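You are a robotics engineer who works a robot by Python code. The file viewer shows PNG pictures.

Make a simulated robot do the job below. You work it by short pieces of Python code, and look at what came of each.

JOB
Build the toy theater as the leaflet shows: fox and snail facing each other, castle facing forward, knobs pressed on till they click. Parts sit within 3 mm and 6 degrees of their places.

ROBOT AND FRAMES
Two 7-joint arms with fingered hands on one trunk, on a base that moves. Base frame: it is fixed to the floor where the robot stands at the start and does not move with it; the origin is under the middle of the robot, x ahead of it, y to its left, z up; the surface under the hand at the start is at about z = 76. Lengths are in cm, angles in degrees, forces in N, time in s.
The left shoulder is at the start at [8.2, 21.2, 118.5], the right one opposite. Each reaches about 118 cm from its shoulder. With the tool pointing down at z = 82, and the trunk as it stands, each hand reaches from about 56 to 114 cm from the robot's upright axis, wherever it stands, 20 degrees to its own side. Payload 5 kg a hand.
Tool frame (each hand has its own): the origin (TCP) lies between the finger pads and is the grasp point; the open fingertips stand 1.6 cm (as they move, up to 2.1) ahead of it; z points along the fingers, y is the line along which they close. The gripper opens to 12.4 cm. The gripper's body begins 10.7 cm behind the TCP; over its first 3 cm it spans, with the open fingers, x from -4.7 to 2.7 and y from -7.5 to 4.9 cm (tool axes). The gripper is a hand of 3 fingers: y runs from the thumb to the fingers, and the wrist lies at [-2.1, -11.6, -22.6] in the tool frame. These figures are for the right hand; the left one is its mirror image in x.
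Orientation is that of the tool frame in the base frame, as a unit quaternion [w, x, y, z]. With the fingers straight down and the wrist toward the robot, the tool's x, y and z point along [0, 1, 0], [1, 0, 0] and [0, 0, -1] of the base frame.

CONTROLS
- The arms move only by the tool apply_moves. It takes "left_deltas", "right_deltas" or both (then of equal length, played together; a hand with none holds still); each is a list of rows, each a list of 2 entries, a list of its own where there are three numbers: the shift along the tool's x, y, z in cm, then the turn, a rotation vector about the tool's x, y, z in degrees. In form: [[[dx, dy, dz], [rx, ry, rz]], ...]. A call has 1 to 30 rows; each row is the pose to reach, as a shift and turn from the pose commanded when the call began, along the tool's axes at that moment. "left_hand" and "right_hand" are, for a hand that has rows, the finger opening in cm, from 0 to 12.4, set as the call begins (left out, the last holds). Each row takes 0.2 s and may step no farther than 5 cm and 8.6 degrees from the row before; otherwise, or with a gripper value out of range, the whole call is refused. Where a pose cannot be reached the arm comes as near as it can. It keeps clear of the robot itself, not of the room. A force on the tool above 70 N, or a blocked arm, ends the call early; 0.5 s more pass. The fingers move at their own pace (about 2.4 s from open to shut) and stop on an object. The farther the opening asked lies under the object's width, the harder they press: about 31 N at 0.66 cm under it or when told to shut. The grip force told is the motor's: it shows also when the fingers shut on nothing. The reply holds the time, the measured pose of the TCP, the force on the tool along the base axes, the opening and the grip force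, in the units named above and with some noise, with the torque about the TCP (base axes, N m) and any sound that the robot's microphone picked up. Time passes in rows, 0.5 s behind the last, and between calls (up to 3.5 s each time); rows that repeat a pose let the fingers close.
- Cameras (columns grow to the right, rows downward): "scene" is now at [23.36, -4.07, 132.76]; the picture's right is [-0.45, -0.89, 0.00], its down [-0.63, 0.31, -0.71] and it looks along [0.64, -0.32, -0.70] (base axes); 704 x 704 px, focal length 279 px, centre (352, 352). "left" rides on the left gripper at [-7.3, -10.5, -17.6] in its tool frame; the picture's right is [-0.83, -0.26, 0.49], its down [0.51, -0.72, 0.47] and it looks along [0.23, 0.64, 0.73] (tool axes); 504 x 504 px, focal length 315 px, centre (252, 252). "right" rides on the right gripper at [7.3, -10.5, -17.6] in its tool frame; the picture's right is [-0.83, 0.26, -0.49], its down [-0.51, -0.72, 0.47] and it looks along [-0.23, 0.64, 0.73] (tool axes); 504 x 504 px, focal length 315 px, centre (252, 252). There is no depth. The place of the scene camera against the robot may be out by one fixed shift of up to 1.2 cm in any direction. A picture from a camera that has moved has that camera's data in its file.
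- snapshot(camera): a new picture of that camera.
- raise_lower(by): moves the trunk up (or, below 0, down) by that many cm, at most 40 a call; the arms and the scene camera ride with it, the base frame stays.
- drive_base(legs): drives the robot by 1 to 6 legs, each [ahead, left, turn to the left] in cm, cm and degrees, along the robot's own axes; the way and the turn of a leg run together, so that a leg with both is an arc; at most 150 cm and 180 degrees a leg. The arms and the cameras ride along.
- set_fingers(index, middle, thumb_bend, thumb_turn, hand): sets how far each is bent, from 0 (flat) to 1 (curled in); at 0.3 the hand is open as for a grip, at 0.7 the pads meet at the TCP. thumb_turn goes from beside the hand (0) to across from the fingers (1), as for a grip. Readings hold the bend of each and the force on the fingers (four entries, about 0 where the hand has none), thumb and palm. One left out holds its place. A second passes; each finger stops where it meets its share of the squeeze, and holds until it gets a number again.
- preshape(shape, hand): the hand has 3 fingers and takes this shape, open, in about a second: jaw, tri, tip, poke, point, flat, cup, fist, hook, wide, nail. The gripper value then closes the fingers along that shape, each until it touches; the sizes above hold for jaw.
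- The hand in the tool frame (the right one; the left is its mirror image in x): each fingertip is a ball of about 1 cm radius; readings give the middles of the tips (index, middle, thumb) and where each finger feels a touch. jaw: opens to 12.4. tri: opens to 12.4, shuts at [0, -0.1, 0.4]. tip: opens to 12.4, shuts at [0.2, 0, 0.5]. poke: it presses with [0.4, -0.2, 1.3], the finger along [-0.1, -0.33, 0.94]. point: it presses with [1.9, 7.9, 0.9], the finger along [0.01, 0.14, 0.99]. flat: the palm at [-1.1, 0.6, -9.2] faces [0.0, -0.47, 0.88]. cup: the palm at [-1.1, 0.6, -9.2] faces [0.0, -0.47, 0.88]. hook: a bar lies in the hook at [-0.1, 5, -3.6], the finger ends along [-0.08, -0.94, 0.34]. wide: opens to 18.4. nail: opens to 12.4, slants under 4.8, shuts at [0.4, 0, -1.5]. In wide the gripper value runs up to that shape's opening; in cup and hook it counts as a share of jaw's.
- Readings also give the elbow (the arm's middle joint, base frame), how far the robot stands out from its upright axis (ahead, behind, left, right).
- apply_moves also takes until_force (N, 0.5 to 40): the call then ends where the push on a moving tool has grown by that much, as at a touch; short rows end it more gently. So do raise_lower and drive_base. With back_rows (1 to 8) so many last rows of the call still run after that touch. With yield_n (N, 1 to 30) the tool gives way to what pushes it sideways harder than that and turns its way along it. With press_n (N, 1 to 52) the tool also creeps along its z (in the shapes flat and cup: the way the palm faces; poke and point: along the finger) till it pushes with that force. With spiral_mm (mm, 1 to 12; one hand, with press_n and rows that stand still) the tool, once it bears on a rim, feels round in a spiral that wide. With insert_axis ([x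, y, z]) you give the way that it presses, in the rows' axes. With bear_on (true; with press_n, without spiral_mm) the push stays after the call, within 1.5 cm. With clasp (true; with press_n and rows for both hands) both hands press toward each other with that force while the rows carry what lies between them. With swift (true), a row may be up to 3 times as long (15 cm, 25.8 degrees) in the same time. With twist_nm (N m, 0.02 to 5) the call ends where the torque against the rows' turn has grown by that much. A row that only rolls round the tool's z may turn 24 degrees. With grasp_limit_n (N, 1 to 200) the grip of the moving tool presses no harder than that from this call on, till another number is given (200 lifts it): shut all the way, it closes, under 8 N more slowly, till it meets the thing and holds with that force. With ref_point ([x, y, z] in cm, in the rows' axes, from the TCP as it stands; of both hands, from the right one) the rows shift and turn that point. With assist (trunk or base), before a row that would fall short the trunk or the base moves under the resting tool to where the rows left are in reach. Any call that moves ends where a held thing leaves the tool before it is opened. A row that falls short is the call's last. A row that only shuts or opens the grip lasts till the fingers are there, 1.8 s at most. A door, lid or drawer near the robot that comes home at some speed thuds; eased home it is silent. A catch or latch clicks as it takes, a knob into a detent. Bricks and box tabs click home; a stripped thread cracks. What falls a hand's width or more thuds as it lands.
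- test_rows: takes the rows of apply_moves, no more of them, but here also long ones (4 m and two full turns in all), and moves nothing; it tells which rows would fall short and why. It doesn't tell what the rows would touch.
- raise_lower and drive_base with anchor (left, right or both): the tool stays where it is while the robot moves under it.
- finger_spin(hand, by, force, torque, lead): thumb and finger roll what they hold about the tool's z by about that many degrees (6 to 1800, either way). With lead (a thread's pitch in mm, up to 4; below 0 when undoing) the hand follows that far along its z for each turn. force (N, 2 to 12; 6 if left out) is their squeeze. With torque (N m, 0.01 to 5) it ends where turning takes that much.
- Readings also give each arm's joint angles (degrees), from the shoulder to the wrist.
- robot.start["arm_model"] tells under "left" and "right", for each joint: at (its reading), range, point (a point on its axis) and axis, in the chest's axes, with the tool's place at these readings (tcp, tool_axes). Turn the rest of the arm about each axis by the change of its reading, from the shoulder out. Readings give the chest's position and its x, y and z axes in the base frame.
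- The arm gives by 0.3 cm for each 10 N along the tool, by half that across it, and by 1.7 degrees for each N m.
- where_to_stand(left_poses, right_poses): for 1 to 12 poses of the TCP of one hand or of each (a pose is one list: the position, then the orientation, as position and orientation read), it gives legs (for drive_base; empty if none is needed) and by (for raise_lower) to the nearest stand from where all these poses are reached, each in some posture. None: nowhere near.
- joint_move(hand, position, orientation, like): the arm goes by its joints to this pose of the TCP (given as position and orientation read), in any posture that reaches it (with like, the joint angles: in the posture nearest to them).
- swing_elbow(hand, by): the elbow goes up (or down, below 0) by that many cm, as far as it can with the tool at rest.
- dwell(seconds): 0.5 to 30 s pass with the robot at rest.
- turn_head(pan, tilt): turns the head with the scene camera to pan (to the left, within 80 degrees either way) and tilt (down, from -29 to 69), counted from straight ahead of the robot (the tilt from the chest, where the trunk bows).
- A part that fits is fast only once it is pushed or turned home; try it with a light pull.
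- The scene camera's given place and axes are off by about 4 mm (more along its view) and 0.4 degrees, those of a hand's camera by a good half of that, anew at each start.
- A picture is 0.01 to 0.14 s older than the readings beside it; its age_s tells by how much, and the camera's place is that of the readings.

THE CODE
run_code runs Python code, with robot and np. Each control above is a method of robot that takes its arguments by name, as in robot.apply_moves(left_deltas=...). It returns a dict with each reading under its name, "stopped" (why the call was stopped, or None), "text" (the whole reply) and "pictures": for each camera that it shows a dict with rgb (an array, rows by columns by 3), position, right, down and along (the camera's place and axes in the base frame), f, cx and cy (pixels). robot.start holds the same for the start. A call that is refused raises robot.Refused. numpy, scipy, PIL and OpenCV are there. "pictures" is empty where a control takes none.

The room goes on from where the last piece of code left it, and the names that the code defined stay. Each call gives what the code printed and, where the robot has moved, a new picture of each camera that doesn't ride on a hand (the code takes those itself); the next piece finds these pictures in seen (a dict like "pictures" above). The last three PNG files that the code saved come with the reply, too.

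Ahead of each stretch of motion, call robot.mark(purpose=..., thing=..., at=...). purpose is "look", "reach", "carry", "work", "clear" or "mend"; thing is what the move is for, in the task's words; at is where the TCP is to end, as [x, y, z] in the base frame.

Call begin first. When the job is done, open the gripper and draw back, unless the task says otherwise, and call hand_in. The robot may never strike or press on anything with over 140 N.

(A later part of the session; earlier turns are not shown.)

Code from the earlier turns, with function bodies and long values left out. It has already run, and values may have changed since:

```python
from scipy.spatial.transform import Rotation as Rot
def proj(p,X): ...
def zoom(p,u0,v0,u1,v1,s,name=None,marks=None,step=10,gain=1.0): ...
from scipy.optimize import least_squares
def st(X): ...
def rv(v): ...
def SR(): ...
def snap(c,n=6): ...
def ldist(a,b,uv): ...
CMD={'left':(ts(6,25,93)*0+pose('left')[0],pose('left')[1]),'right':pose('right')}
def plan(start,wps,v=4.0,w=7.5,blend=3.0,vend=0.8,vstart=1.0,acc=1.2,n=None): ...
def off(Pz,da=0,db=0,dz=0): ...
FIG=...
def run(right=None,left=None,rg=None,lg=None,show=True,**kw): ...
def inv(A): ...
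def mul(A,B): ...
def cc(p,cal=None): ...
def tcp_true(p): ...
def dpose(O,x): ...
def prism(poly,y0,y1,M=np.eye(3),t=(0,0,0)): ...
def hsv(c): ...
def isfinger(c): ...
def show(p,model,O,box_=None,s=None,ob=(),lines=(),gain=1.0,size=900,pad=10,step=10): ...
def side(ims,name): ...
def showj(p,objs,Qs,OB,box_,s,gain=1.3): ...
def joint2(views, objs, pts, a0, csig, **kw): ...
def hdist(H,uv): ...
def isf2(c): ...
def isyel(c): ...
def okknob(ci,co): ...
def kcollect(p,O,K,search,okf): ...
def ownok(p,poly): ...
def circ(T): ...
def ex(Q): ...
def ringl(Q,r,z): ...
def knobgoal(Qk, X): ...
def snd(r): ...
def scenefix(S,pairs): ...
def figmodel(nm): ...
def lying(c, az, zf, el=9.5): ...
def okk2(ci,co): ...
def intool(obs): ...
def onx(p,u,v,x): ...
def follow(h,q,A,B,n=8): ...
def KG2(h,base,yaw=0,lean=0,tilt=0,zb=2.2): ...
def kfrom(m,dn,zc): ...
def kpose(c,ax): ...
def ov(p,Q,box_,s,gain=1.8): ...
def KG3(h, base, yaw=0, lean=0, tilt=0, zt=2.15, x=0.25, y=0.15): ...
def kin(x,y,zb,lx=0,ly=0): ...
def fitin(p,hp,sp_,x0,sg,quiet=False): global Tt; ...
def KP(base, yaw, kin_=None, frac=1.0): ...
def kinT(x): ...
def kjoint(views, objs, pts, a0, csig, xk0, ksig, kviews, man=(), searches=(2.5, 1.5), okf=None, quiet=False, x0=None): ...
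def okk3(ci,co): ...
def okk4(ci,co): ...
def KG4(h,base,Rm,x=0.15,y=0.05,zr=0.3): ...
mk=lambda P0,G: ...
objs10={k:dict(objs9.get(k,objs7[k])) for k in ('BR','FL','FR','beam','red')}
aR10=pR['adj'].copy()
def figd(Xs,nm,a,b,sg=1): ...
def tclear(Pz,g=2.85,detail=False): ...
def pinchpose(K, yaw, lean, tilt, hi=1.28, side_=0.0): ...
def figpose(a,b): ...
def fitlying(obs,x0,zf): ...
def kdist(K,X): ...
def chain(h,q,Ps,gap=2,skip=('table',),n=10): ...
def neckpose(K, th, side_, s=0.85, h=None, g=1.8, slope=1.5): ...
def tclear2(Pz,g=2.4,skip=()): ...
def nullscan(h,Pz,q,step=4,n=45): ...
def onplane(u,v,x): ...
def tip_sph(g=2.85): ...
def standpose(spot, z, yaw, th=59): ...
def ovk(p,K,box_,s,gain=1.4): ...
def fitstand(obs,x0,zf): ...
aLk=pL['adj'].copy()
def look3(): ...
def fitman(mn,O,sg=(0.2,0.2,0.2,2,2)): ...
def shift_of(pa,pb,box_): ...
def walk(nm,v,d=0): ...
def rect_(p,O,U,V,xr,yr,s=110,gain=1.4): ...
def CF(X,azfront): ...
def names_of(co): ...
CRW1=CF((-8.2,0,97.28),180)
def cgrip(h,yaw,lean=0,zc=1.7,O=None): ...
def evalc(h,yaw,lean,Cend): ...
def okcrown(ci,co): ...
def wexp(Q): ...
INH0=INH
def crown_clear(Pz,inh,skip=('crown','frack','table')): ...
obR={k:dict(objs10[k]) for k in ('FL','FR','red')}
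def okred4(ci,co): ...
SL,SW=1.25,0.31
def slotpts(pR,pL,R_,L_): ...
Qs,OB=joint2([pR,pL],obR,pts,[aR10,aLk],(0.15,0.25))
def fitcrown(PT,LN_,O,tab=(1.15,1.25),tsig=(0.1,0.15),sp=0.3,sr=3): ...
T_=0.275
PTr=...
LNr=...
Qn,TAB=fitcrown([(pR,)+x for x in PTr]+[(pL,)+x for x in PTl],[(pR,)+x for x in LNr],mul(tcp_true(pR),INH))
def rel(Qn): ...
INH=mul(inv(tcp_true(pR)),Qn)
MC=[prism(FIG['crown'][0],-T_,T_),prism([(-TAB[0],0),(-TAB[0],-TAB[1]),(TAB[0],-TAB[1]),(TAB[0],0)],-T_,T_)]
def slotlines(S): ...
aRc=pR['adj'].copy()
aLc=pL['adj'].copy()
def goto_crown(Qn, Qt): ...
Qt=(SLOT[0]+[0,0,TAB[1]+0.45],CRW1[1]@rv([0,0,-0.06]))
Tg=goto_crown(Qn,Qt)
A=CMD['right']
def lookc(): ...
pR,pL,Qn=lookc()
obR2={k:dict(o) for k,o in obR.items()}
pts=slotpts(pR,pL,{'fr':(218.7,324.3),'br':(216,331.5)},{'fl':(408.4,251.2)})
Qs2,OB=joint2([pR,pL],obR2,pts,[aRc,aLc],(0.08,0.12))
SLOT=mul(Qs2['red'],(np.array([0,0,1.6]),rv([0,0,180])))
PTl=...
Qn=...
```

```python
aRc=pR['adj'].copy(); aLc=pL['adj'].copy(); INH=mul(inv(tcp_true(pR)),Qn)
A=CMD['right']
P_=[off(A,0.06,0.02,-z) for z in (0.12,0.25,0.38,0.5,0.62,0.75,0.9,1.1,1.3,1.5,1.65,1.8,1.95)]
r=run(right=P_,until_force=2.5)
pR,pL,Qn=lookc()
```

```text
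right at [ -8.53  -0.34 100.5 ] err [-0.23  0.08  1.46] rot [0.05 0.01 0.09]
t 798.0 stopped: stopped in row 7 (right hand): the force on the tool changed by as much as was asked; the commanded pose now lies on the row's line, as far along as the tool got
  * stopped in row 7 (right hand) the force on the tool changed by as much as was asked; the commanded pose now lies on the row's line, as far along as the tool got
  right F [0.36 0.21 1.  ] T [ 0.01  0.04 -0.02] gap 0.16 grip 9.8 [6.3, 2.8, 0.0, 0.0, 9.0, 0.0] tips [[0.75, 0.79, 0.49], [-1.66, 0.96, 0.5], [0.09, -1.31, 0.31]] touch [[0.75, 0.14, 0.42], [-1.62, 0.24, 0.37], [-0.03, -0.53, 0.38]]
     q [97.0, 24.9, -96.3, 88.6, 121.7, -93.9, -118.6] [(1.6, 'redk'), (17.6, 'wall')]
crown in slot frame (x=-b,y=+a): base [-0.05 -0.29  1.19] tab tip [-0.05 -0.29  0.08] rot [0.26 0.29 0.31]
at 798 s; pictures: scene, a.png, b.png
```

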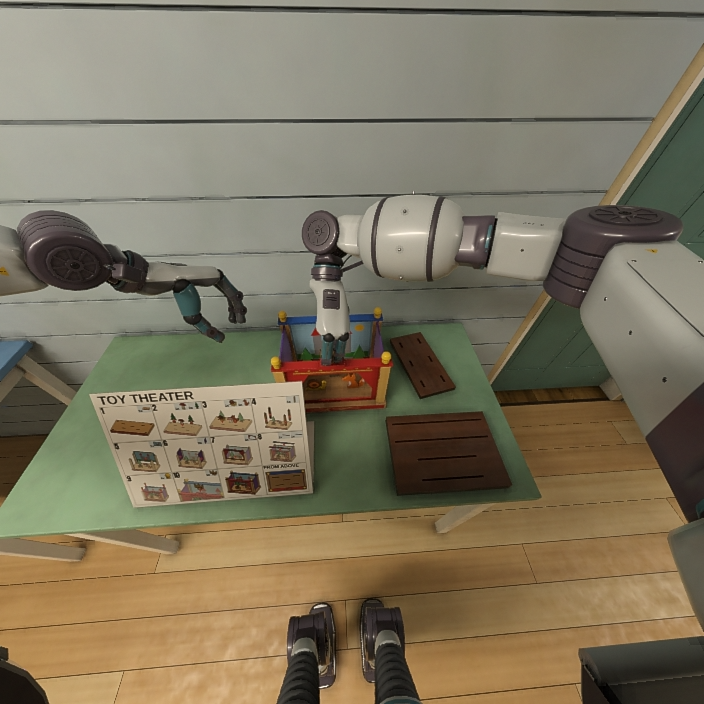

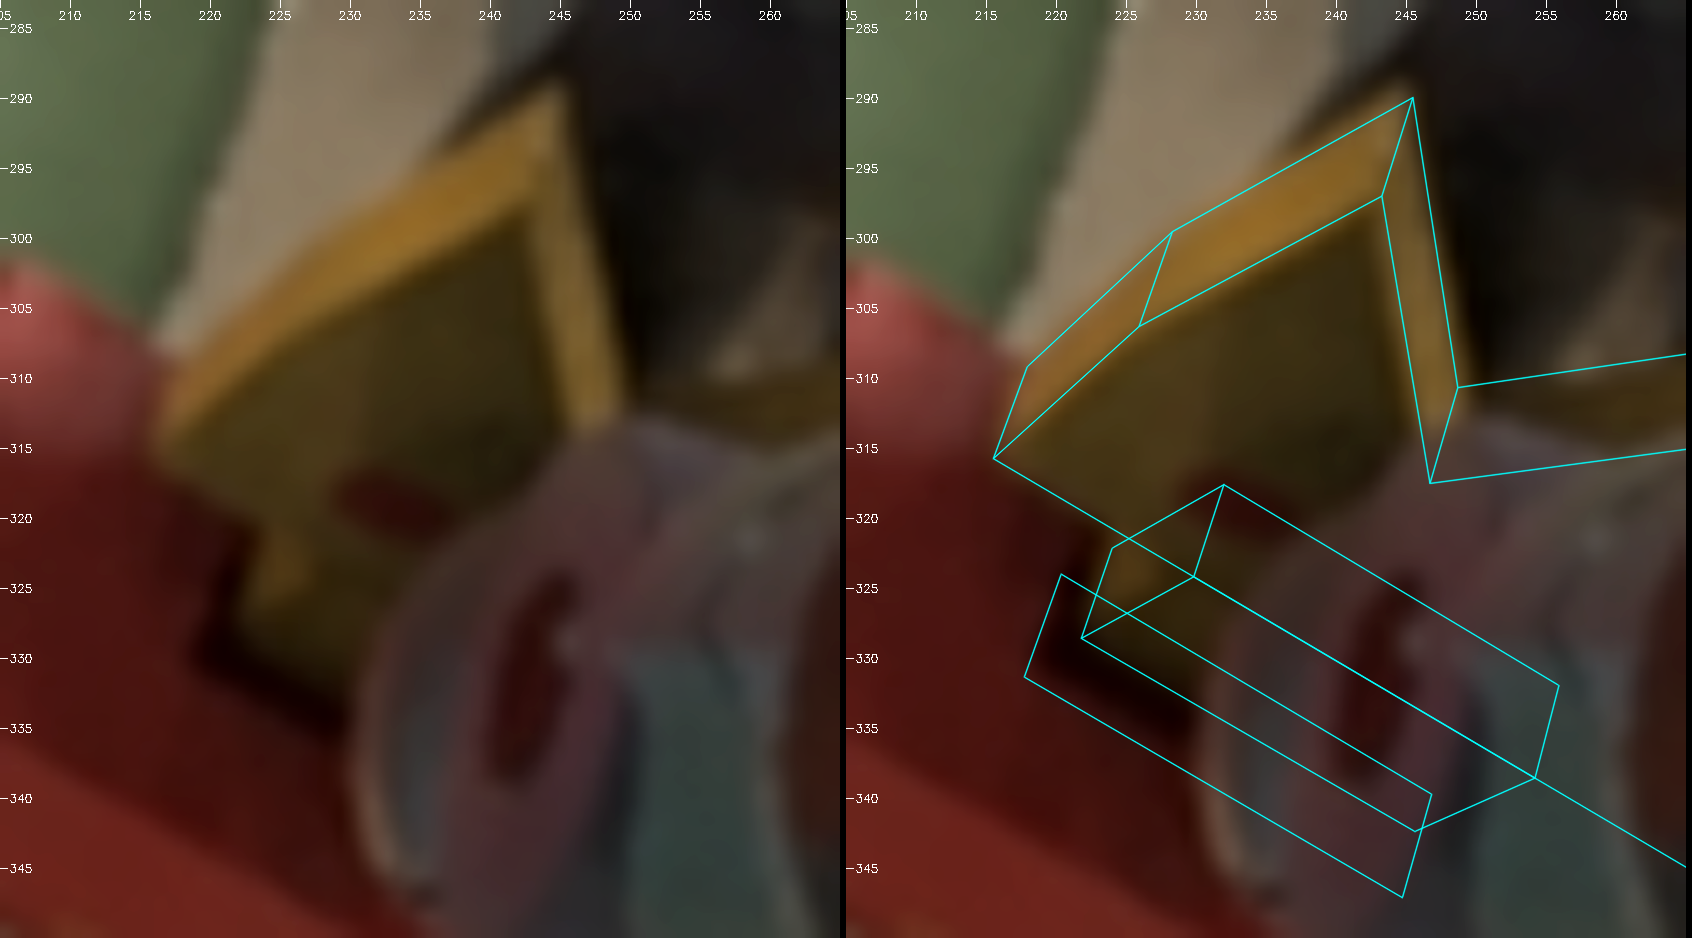

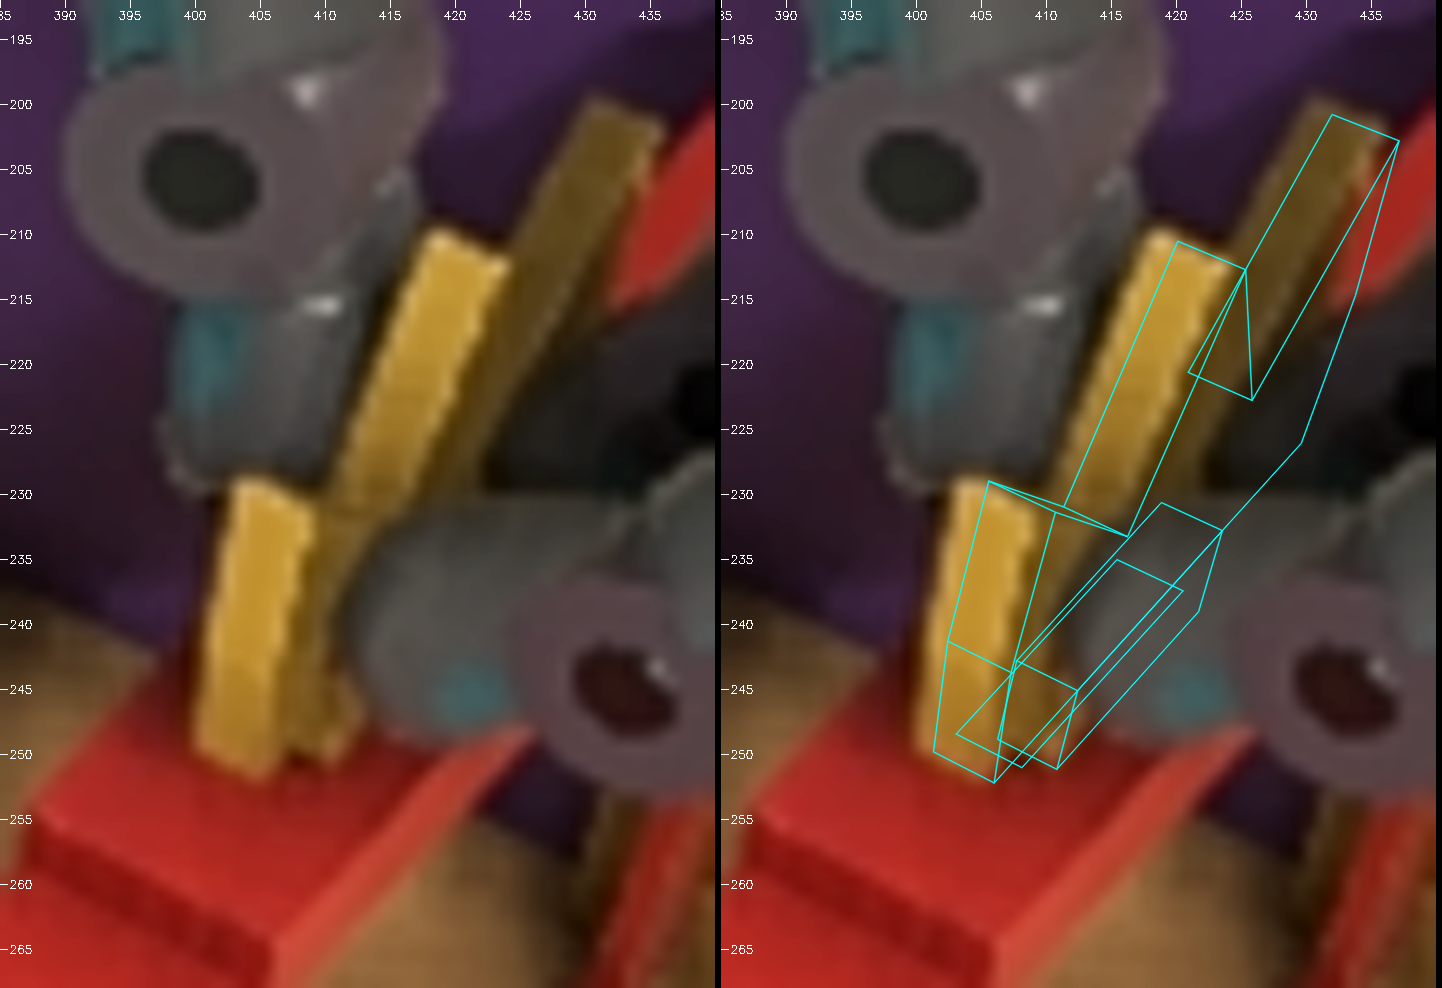

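```python
A=CMD['right']
r=run(right=[off(A,0.08,-0.01,0.1),off(A,0.17,-0.03,0.12)])
pR,pL,Qn=lookc()
```

```text
right at [ -8.12  -0.5  100.78] err [ 0.24 -0.13  0.16] rot [-0.02  0.05  0.  ]
t 798.6 stopped: None
  right F [ 0.   0.  -0.8] T [-0.    0.04 -0.01] gap 0.16 grip 10.5 [6.2, 2.7, 0.0, 0.1, 9.0, 0.0] tips [[0.75, 0.79, 0.49], [-1.66, 0.96, 0.5], [0.09, -1.31, 0.31]] touch [[0.84, 0.11, 0.5], [-1.63, 0.26, 0.41], [0.04, -0.49, 0.45]]
     q [97.1, 24.8, -96.2, 88.3, 121.7, -94.1, -118.8] [(1.8, 'redk'), (17.4, 'wall')]
crown in slot frame (x=-b,y=+a): base [0.11 0.12 1.47] tab tip [0.11 0.13 0.36] rot [0.21 0.27 0.32]
at 799 s; pictures: scene, a.png, b.png
```

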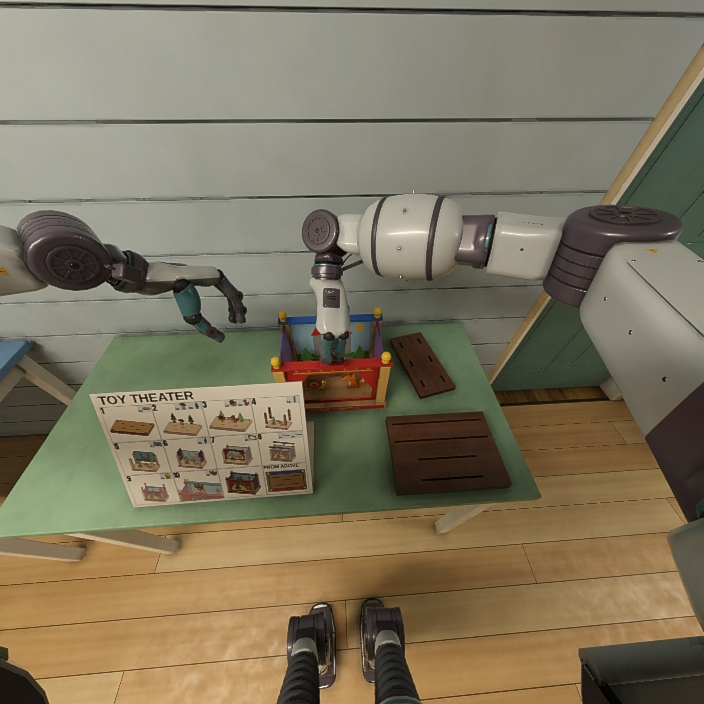

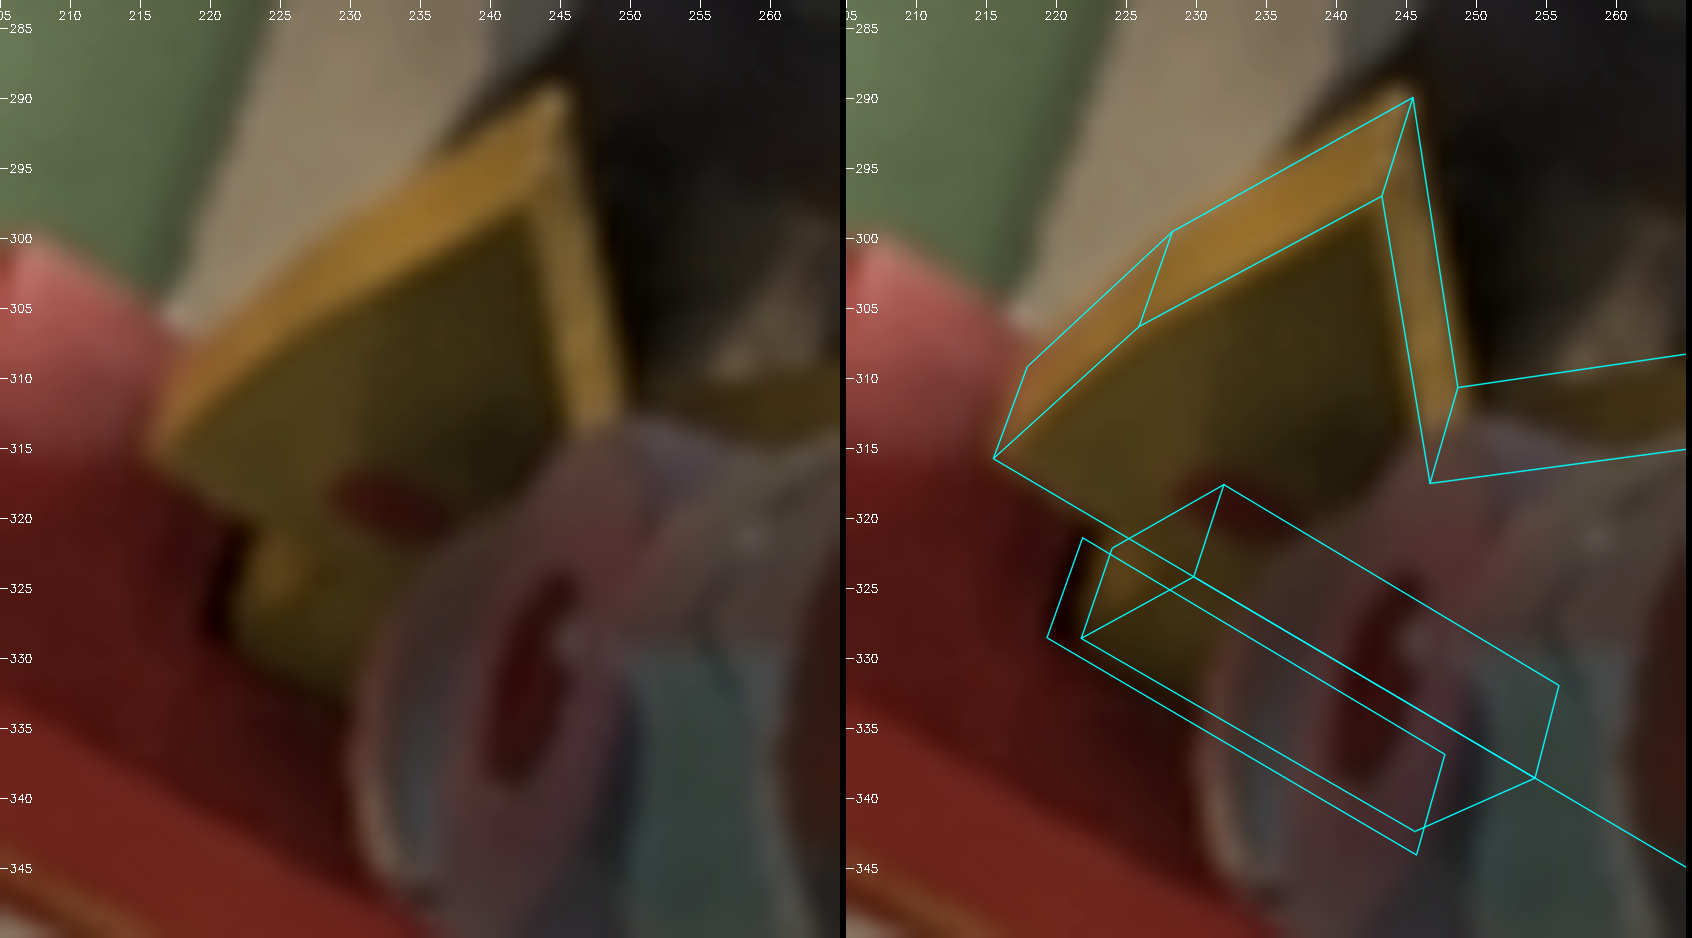

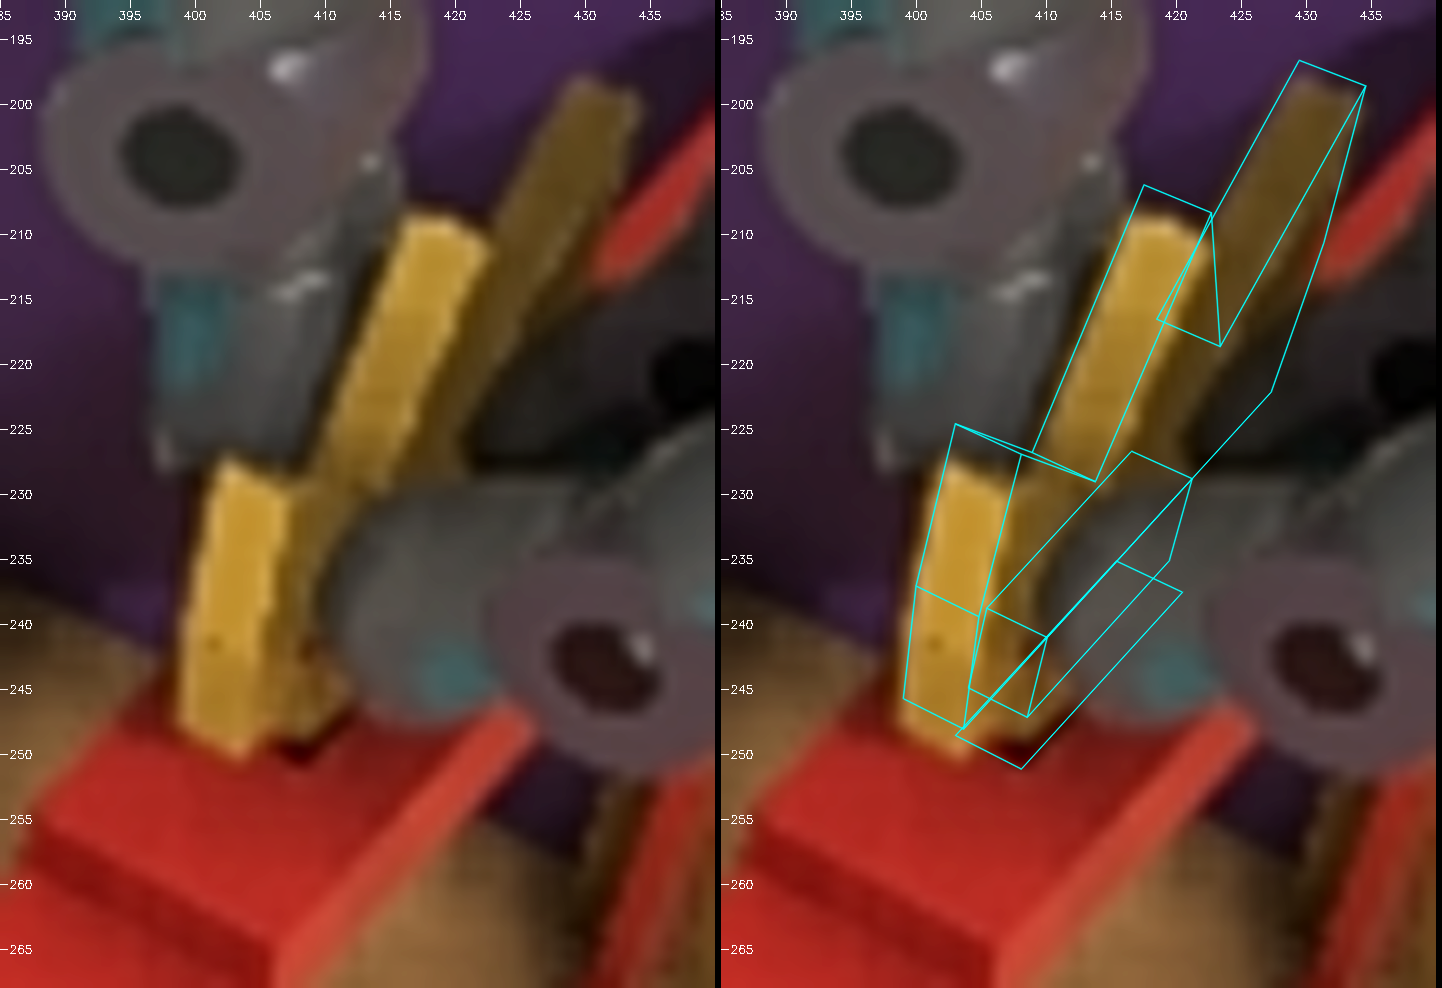

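```python
pts=slotpts(pR,pL,{'fr':(221.7,321.5),'br':(219,328.7)},{'fl':(408.3,251.2)})
Qs2,OB=joint2([pR,pL],obR2,pts,[aRc,aLc],(0.12,0.12))
SLOT=mul(Qs2['red'],(np.array([0,0,1.6]),rv([0,0,180])))
PTl=[((-2.45,T_,3.6),(402.3,227)),((-2.45,-T_,3.6),(407.7,229.5)),((0,T_,4.2),(416.7,208)),((0,-T_,4.2),(422.8,210.3)),((2.45,T_,3.6),(429.3,197.3)),((2.45,-T_,3.6),(434.5,199.5)),((-2.35,T_,0),(398.5,248)),((-2.35,-T_,0),(403.7,250.7)),((-99,-T_,-99),(408.5,249))]
Qn,_=fitcrown([(pR,)+x for x in PTr]+[(pL,)+x for x in PTl],[(pR,)+x for x in LNr],mul(tcp_true(pR),INH),tab=TAB,tsig=(0.02,0.02),sp=0.2,sr=0.5)
D=rel(Qn); tip=D[0]+D[1]@[0,0,-TAB[1]]
if abs(tip[1])<0.1 and abs(tip[0])<0.15:
    A=CMD['right']
    P_=[off(A,-tip[1],tip[0],-z) for z in (0.05,0.14,0.26,0.4,0.6,0.8,1.0,1.15,1.3,1.45,1.6)]
    r=run(right=P_,until_force=2.5)
    pR,pL,Qn=lookc()
```

```text
edges [('r', 'FR', 2), ('r', 'red', 49), ('l', 'FL', 13), ('l', 'FR', 8), ('l', 'red', 77)]
pts [[0.1, -0.5], [0.2, -0.5], [-0.2, -0.1]]
right adj [-0.09  0.08 -0.18] [ 0.01 -0.03 -0.03]
left adj [0.01 0.02 0.02] [-0.01  0.02  0.01]
res [ 0.3  1.3  0.4  0.3 -0.3 -0.  -0.2 -0.2  0.2 -0.4  0.6 -0.5  0.3 -0.6  0.7  0.2 -0.2  0.   0.1  1.2 -0.   1.   0.5 -0.6 -0.1 -0.9  0.  -0.2 -0.  -0.3  0.2
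  0.1  0.7 -0.2 -0.6] 
tab [1.11 1.11] sd [0.02 0.01 0.02 0.26 0.28 0.3  0.02 0.02]
crown in slot frame (x=-b,y=+a): base [0.03 0.05 1.31] tab tip [0.02 0.06 0.19] rot [0.21 0.19 0.26]
right at [ -8.38  -0.48 100.53] err [-0.21 -0.    1.35] rot [ 0.02 -0.03 -0.1 ]
t 799.9 stopped: stopped in row 4 (right hand): the force on the tool changed by as much as was asked; the commanded pose now lies on the row's line, as far along as the tool got
  * stopped in row 4 (right hand) the force on the tool changed by as much as was asked; the commanded pose now lies on the row's line, as far along as the tool got
  right F [-0.49 -0.46  1.5 ] T [0.01 0.03 0.  ] gap 0.16 grip 9.9 [6.4, 2.9, 0.0, 0.0, 9.0, 0.0] tips [[0.75, 0.79, 0.49], [-1.66, 0.96, 0.5], [0.09, -1.31, 0.31]] touch [[0.77, 0.09, 0.53], [-1.53, 0.15, 0.42], [-0.02, -0.57, 0.5]]
     q [96.9, 24.9, -96.2, 88.5, 121.6, -94.0, -118.6] [(1.6, 'redk'), (17.5, 'wall')]
crown in slot frame (x=-b,y=+a): base [ 0.09 -0.14  1.22] tab tip [ 0.09 -0.14  0.11] rot [0.26 0.29 0.21]
at 800 s; pictures: scene, a.png, b.png
```

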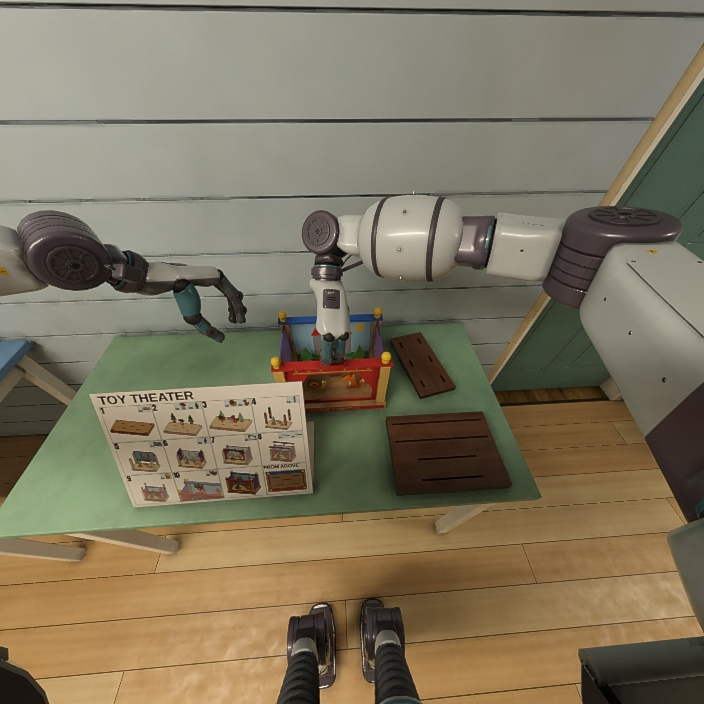

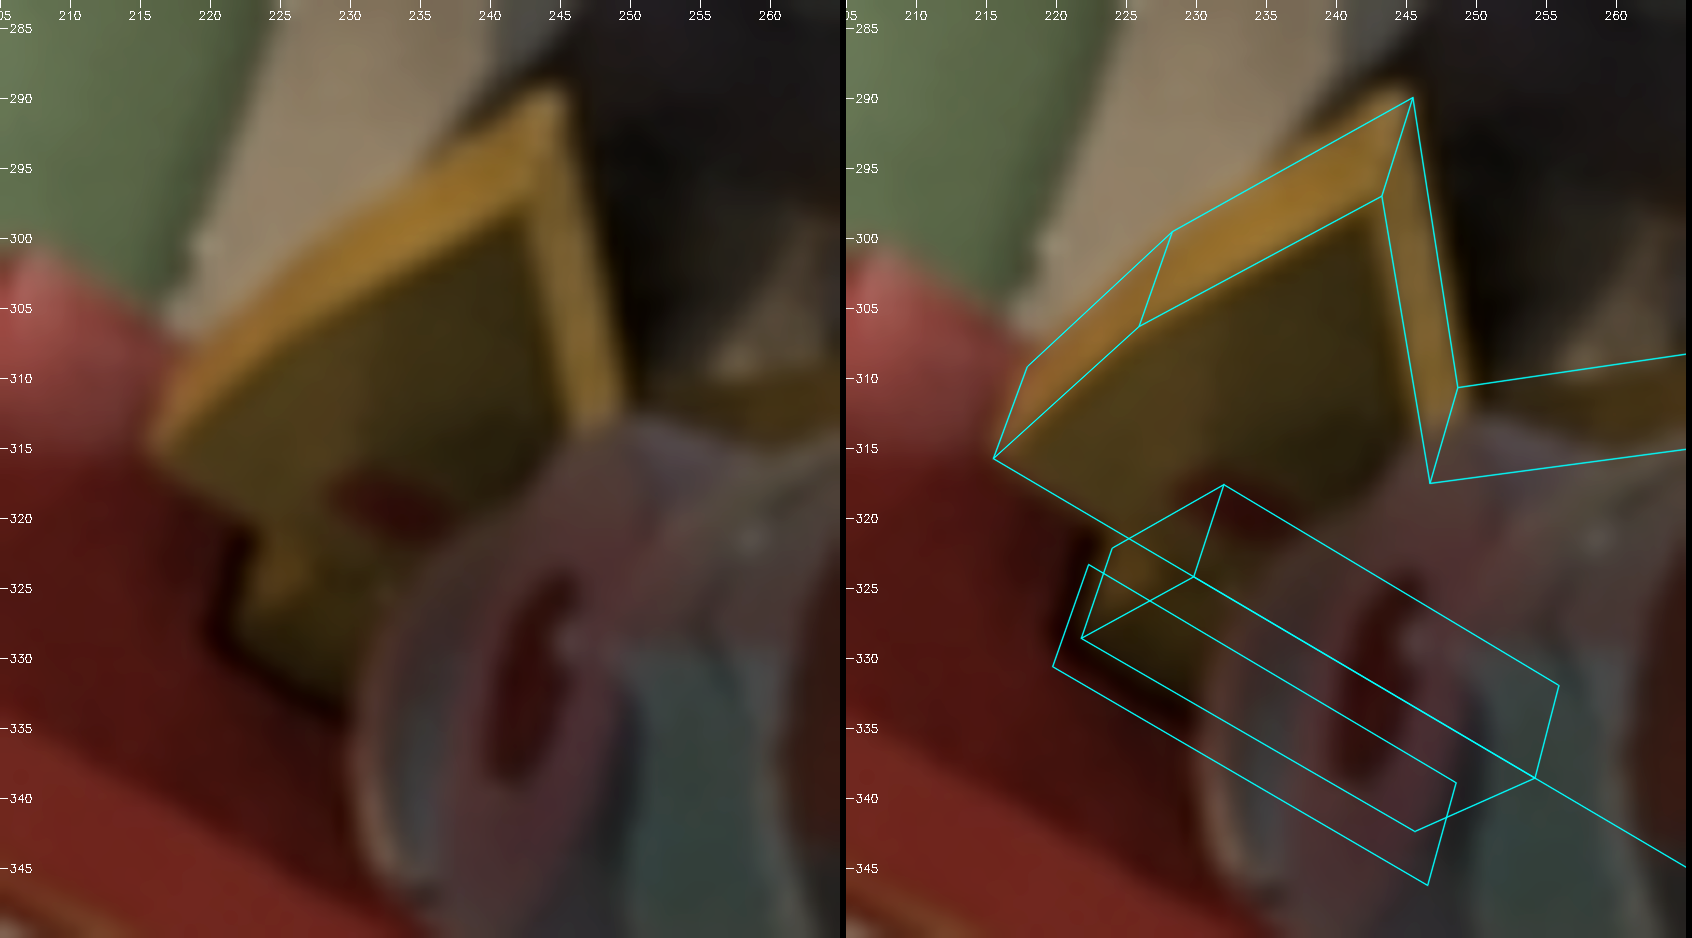

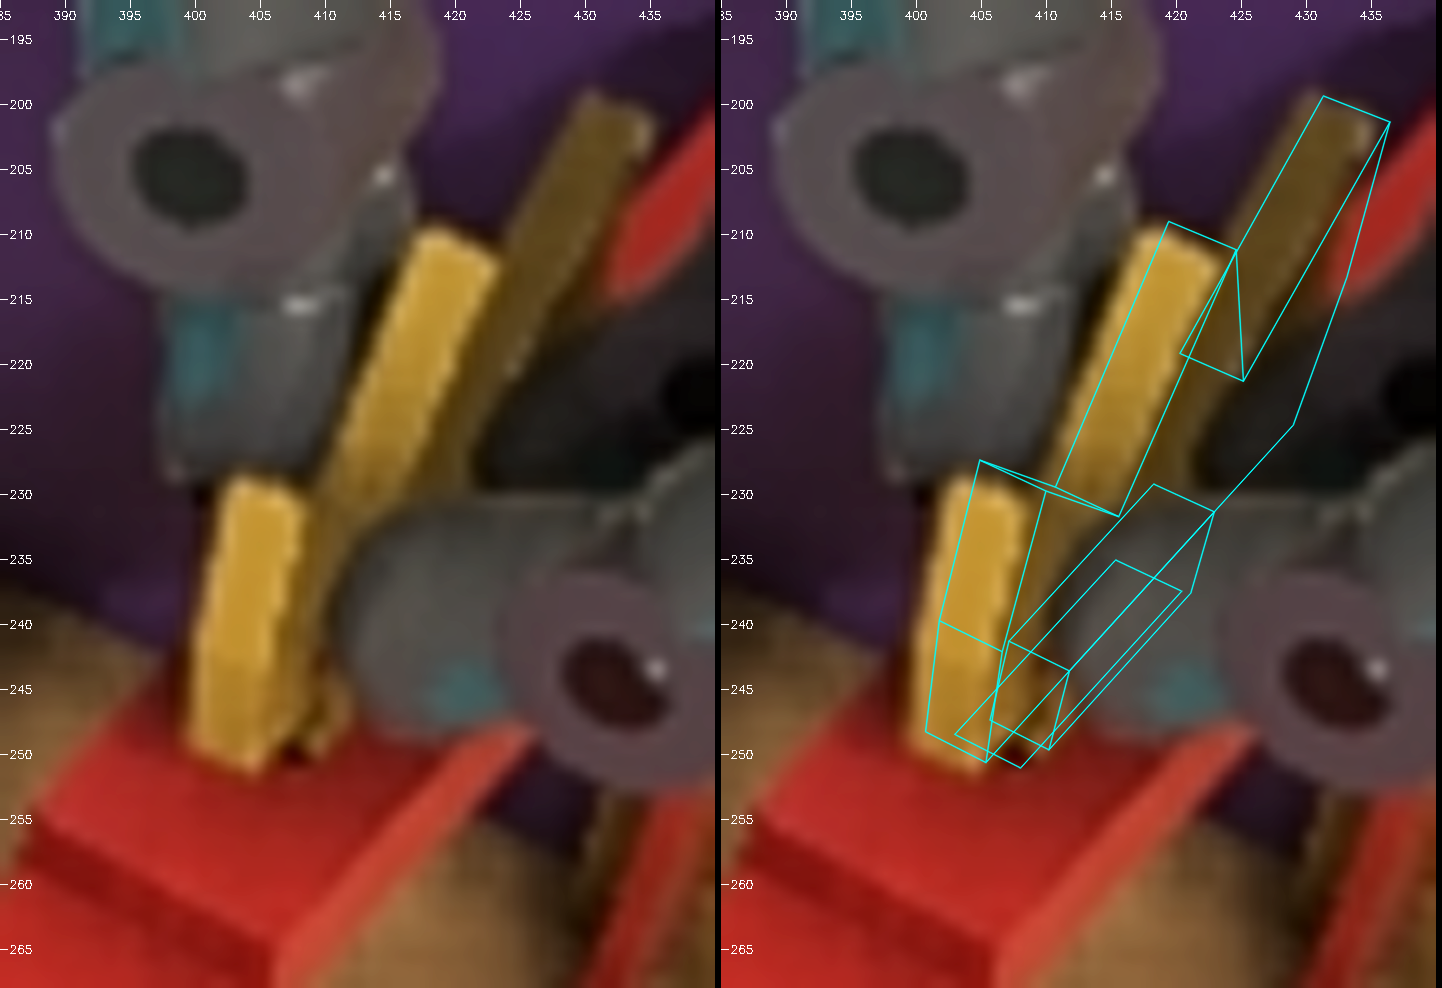

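```python
A=CMD['right']
P_=[off(A,0.06,0,0.09),off(A,0.11,0,0.1)]+[off(A,0.11,0,-z) for z in (-0.05,0.05,0.17,0.32,0.52,0.72,0.9,1.05,1.2,1.35,1.5)]
r=run(right=P_,until_force=2.5)
pR,pL,Qn=lookc()
```

```text
right at [ -8.03  -0.46 100.49] err [0.24 0.02 1.46] rot [-0.02  0.02 -0.04]
t 801.9 stopped: stopped in row 7 (right hand): the force on the tool changed by as much as was asked; the commanded pose now lies on the row's line, as far along as the tool got
  * stopped in row 7 (right hand) the force on the tool changed by as much as was asked; the commanded pose now lies on the row's line, as far along as the tool got
  right F [0.86 0.25 0.  ] T [-0.02  0.   -0.03] gap 0.29 grip 10.1 [6.4, 3.3, 0.0, 0.1, 9.8, 0.0] tips [[0.75, 0.79, 0.49], [-1.66, 0.96, 0.5], [-0.09, -1.25, 0.34]] touch [[0.81, 0.13, 0.56], [-1.6, 0.18, 0.36], [0.01, -0.45, 0.4]]
     q [96.7, 24.8, -95.9, 88.1, 121.4, -94.3, -118.8] [(1.6, 'redk'), (17.3, 'wall')]
crown in slot frame (x=-b,y=+a): base [0.07 0.21 1.18] tab tip [0.07 0.21 0.07] rot [0.24 0.27 0.17]
at 802 s; pictures: scene, a.png, b.png
```

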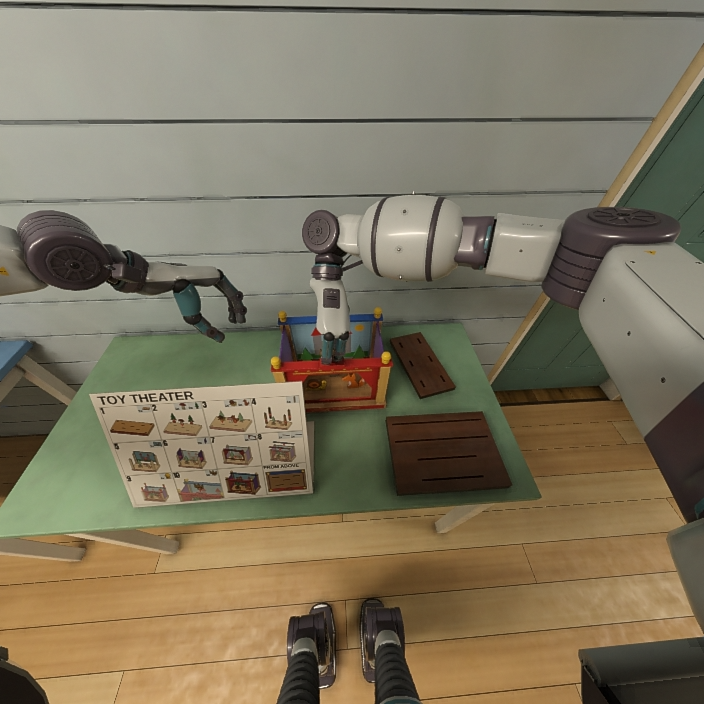

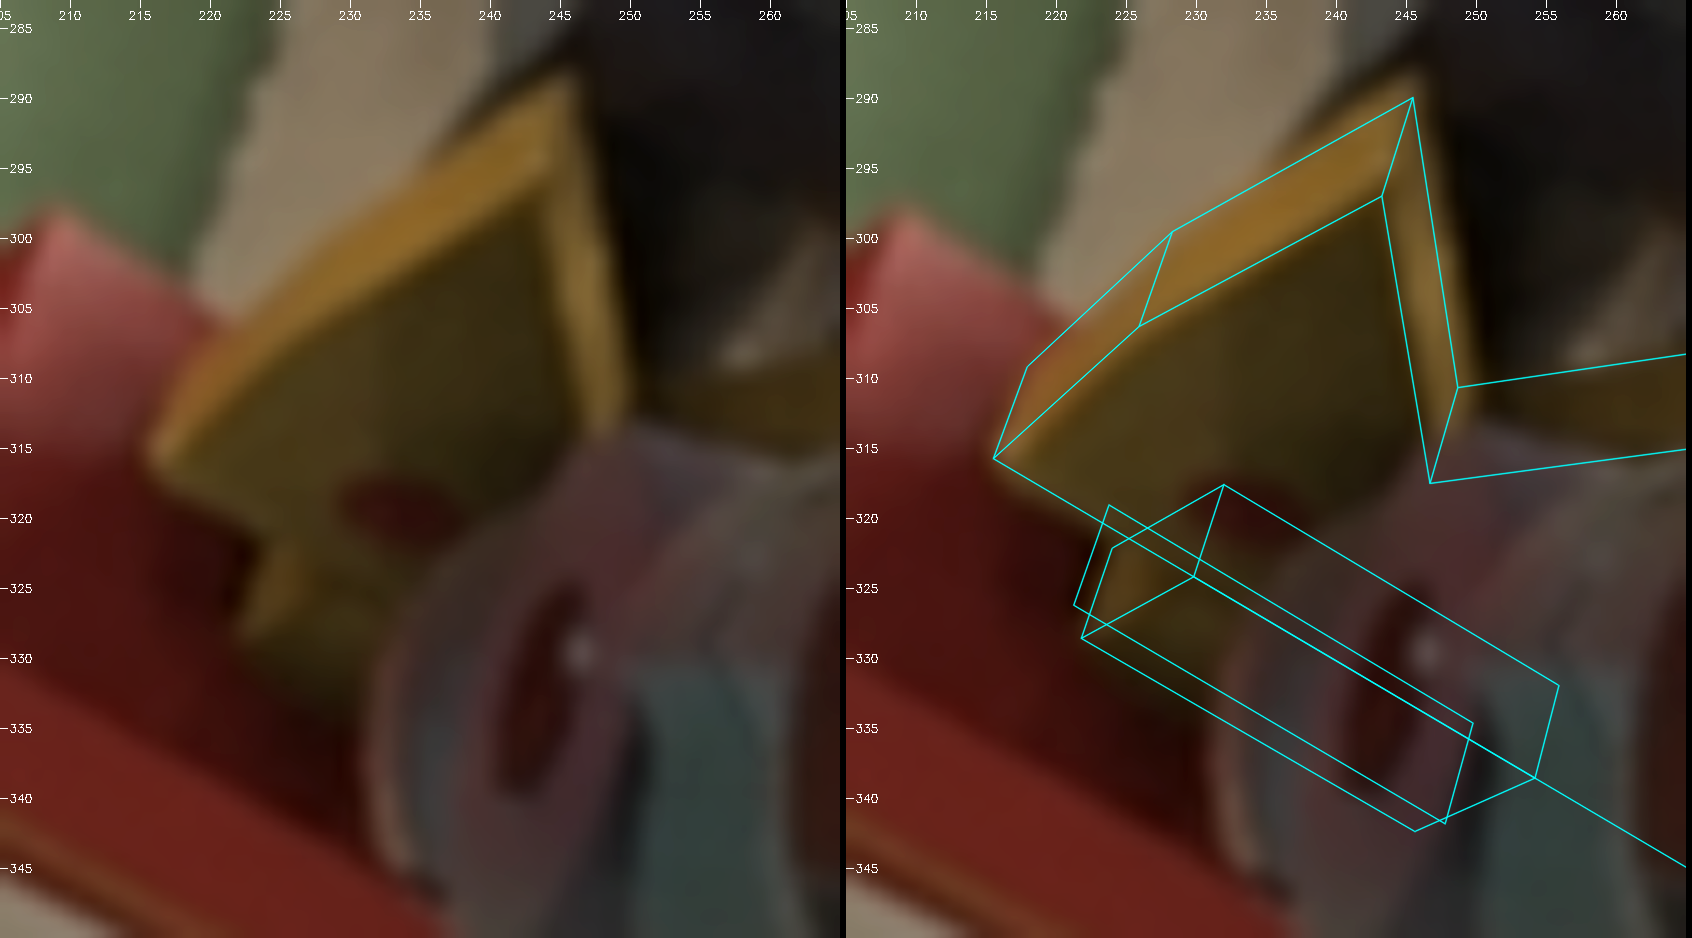

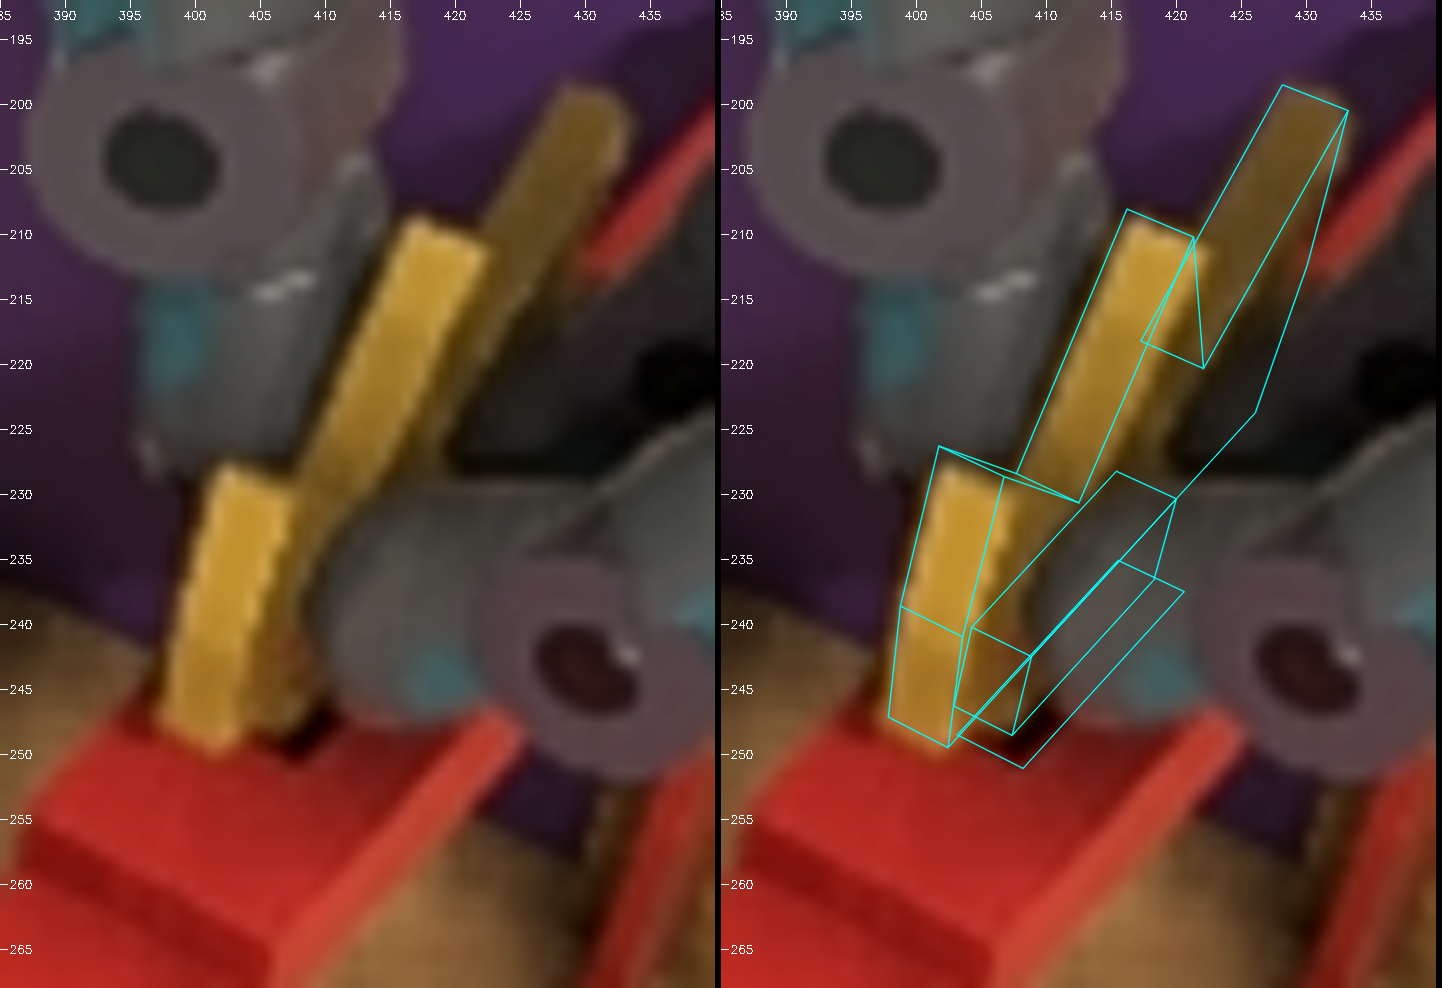

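```python
pts=slotpts(pR,pL,{},{'fl':(408.1,251.1)})+[(pR,'red',[-3,1.19,1.6],np.array((208.7,297.2)),0.5)]
Qs2,OB=joint2([pR,pL],obR2,pts,[aRc,aLc],(0.12,0.12))
SLOT=mul(Qs2['red'],(np.array([0,0,1.6]),rv([0,0,180])))
PTr=[((2.45,-T_,3.6),(245.8,287.8)),((2.45,T_,3.6),(243.6,296)),((2.35,T_,0),(215.7,317)),((99,T_,-99),(221.8,330.2)),((1.4,T_,0.85),(233.3,319.7))]
LNr=[((99,T_,-99),(-99,T_,-99),[(226,333),(229,334.8)]),((2.35,T_,0),(-2.35,T_,0),[(219,319),(223,321.3)]),((0.92,-T_,1.85),(0,-T_,4.2),[(257,310),(262,308.7)])]
PTl=[((-2.45,T_,3.6),(402,227.5)),((-2.45,-T_,3.6),(407.7,229.8)),((0,T_,4.2),(416.7,208.5)),((0,-T_,4.2),(422.5,211)),((2.45,T_,3.6),(428.3,198.3)),((2.45,-T_,3.6),(433.7,200.3)),((-2.35,T_,0),(397,247.5)),((-2.35,-T_,0),(402.3,250.3)),((-99,-T_,-99),(407,248.5))]
Qn,_=fitcrown([(pR,)+x for x in PTr]+[(pL,)+x for x in PTl],[(pR,)+x for x in LNr],mul(tcp_true(pR),INH),tab=TAB,tsig=(0.02,0.02),sp=0.2,sr=3)
D=rel(Qn); print(st(SLOT[0]))
side([show(pR,MC,Qn,box_=(205,283,265,350),s=13,lines=slotlines(SLOT),gain=2,step=5),show(pL,MC,Qn,box_=(385,192,440,268),s=12,lines=slotlines(SLOT),gain=1.3,step=5)],'a.png')
side([zoom(pR,212,312,240,342,26,gain=3.5,step=5),zoom(pL,395,236,420,258,34,gain=1.6,step=5)],'b.png')
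```

```text
edges [('r', 'FR', 2), ('r', 'red', 53), ('l', 'FL', 15), ('l', 'FR', 7), ('l', 'red', 83)]
pts [[-0.2, -0.2], [-0.0, 0.8]]
right adj [-0.02  0.01 -0.05] [-0.01  0.    0.03]
left adj [-0.03 -0.03 -0.03] [ 0.02 -0.01 -0.02]
res [ 0.1  1.6  0.4  0.3 -0.3 -0.1 -0.2  0.  -0.1 -0.5  0.6 -0.4 -0.1 -0.2  0.3  0.3 -0.3  0.   0.2  0.6 -0.2  0.7  0.3 -0.3 -0.4 -0.7 -0.6 -0.2  0.2  0.3  0.
  0.   0.7  0.4] 
tab [1.1  1.12] sd [0.02 0.02 0.02 0.31 0.34 0.37 0.02 0.02]
crown in slot frame (x=-b,y=+a): base [0.06 0.25 1.14] tab tip [0.06 0.3  0.03] rot [2.78 0.09 0.85]
[-8.16 -0.05 97.28]
at 802 s; pictures: a.png, b.png
```

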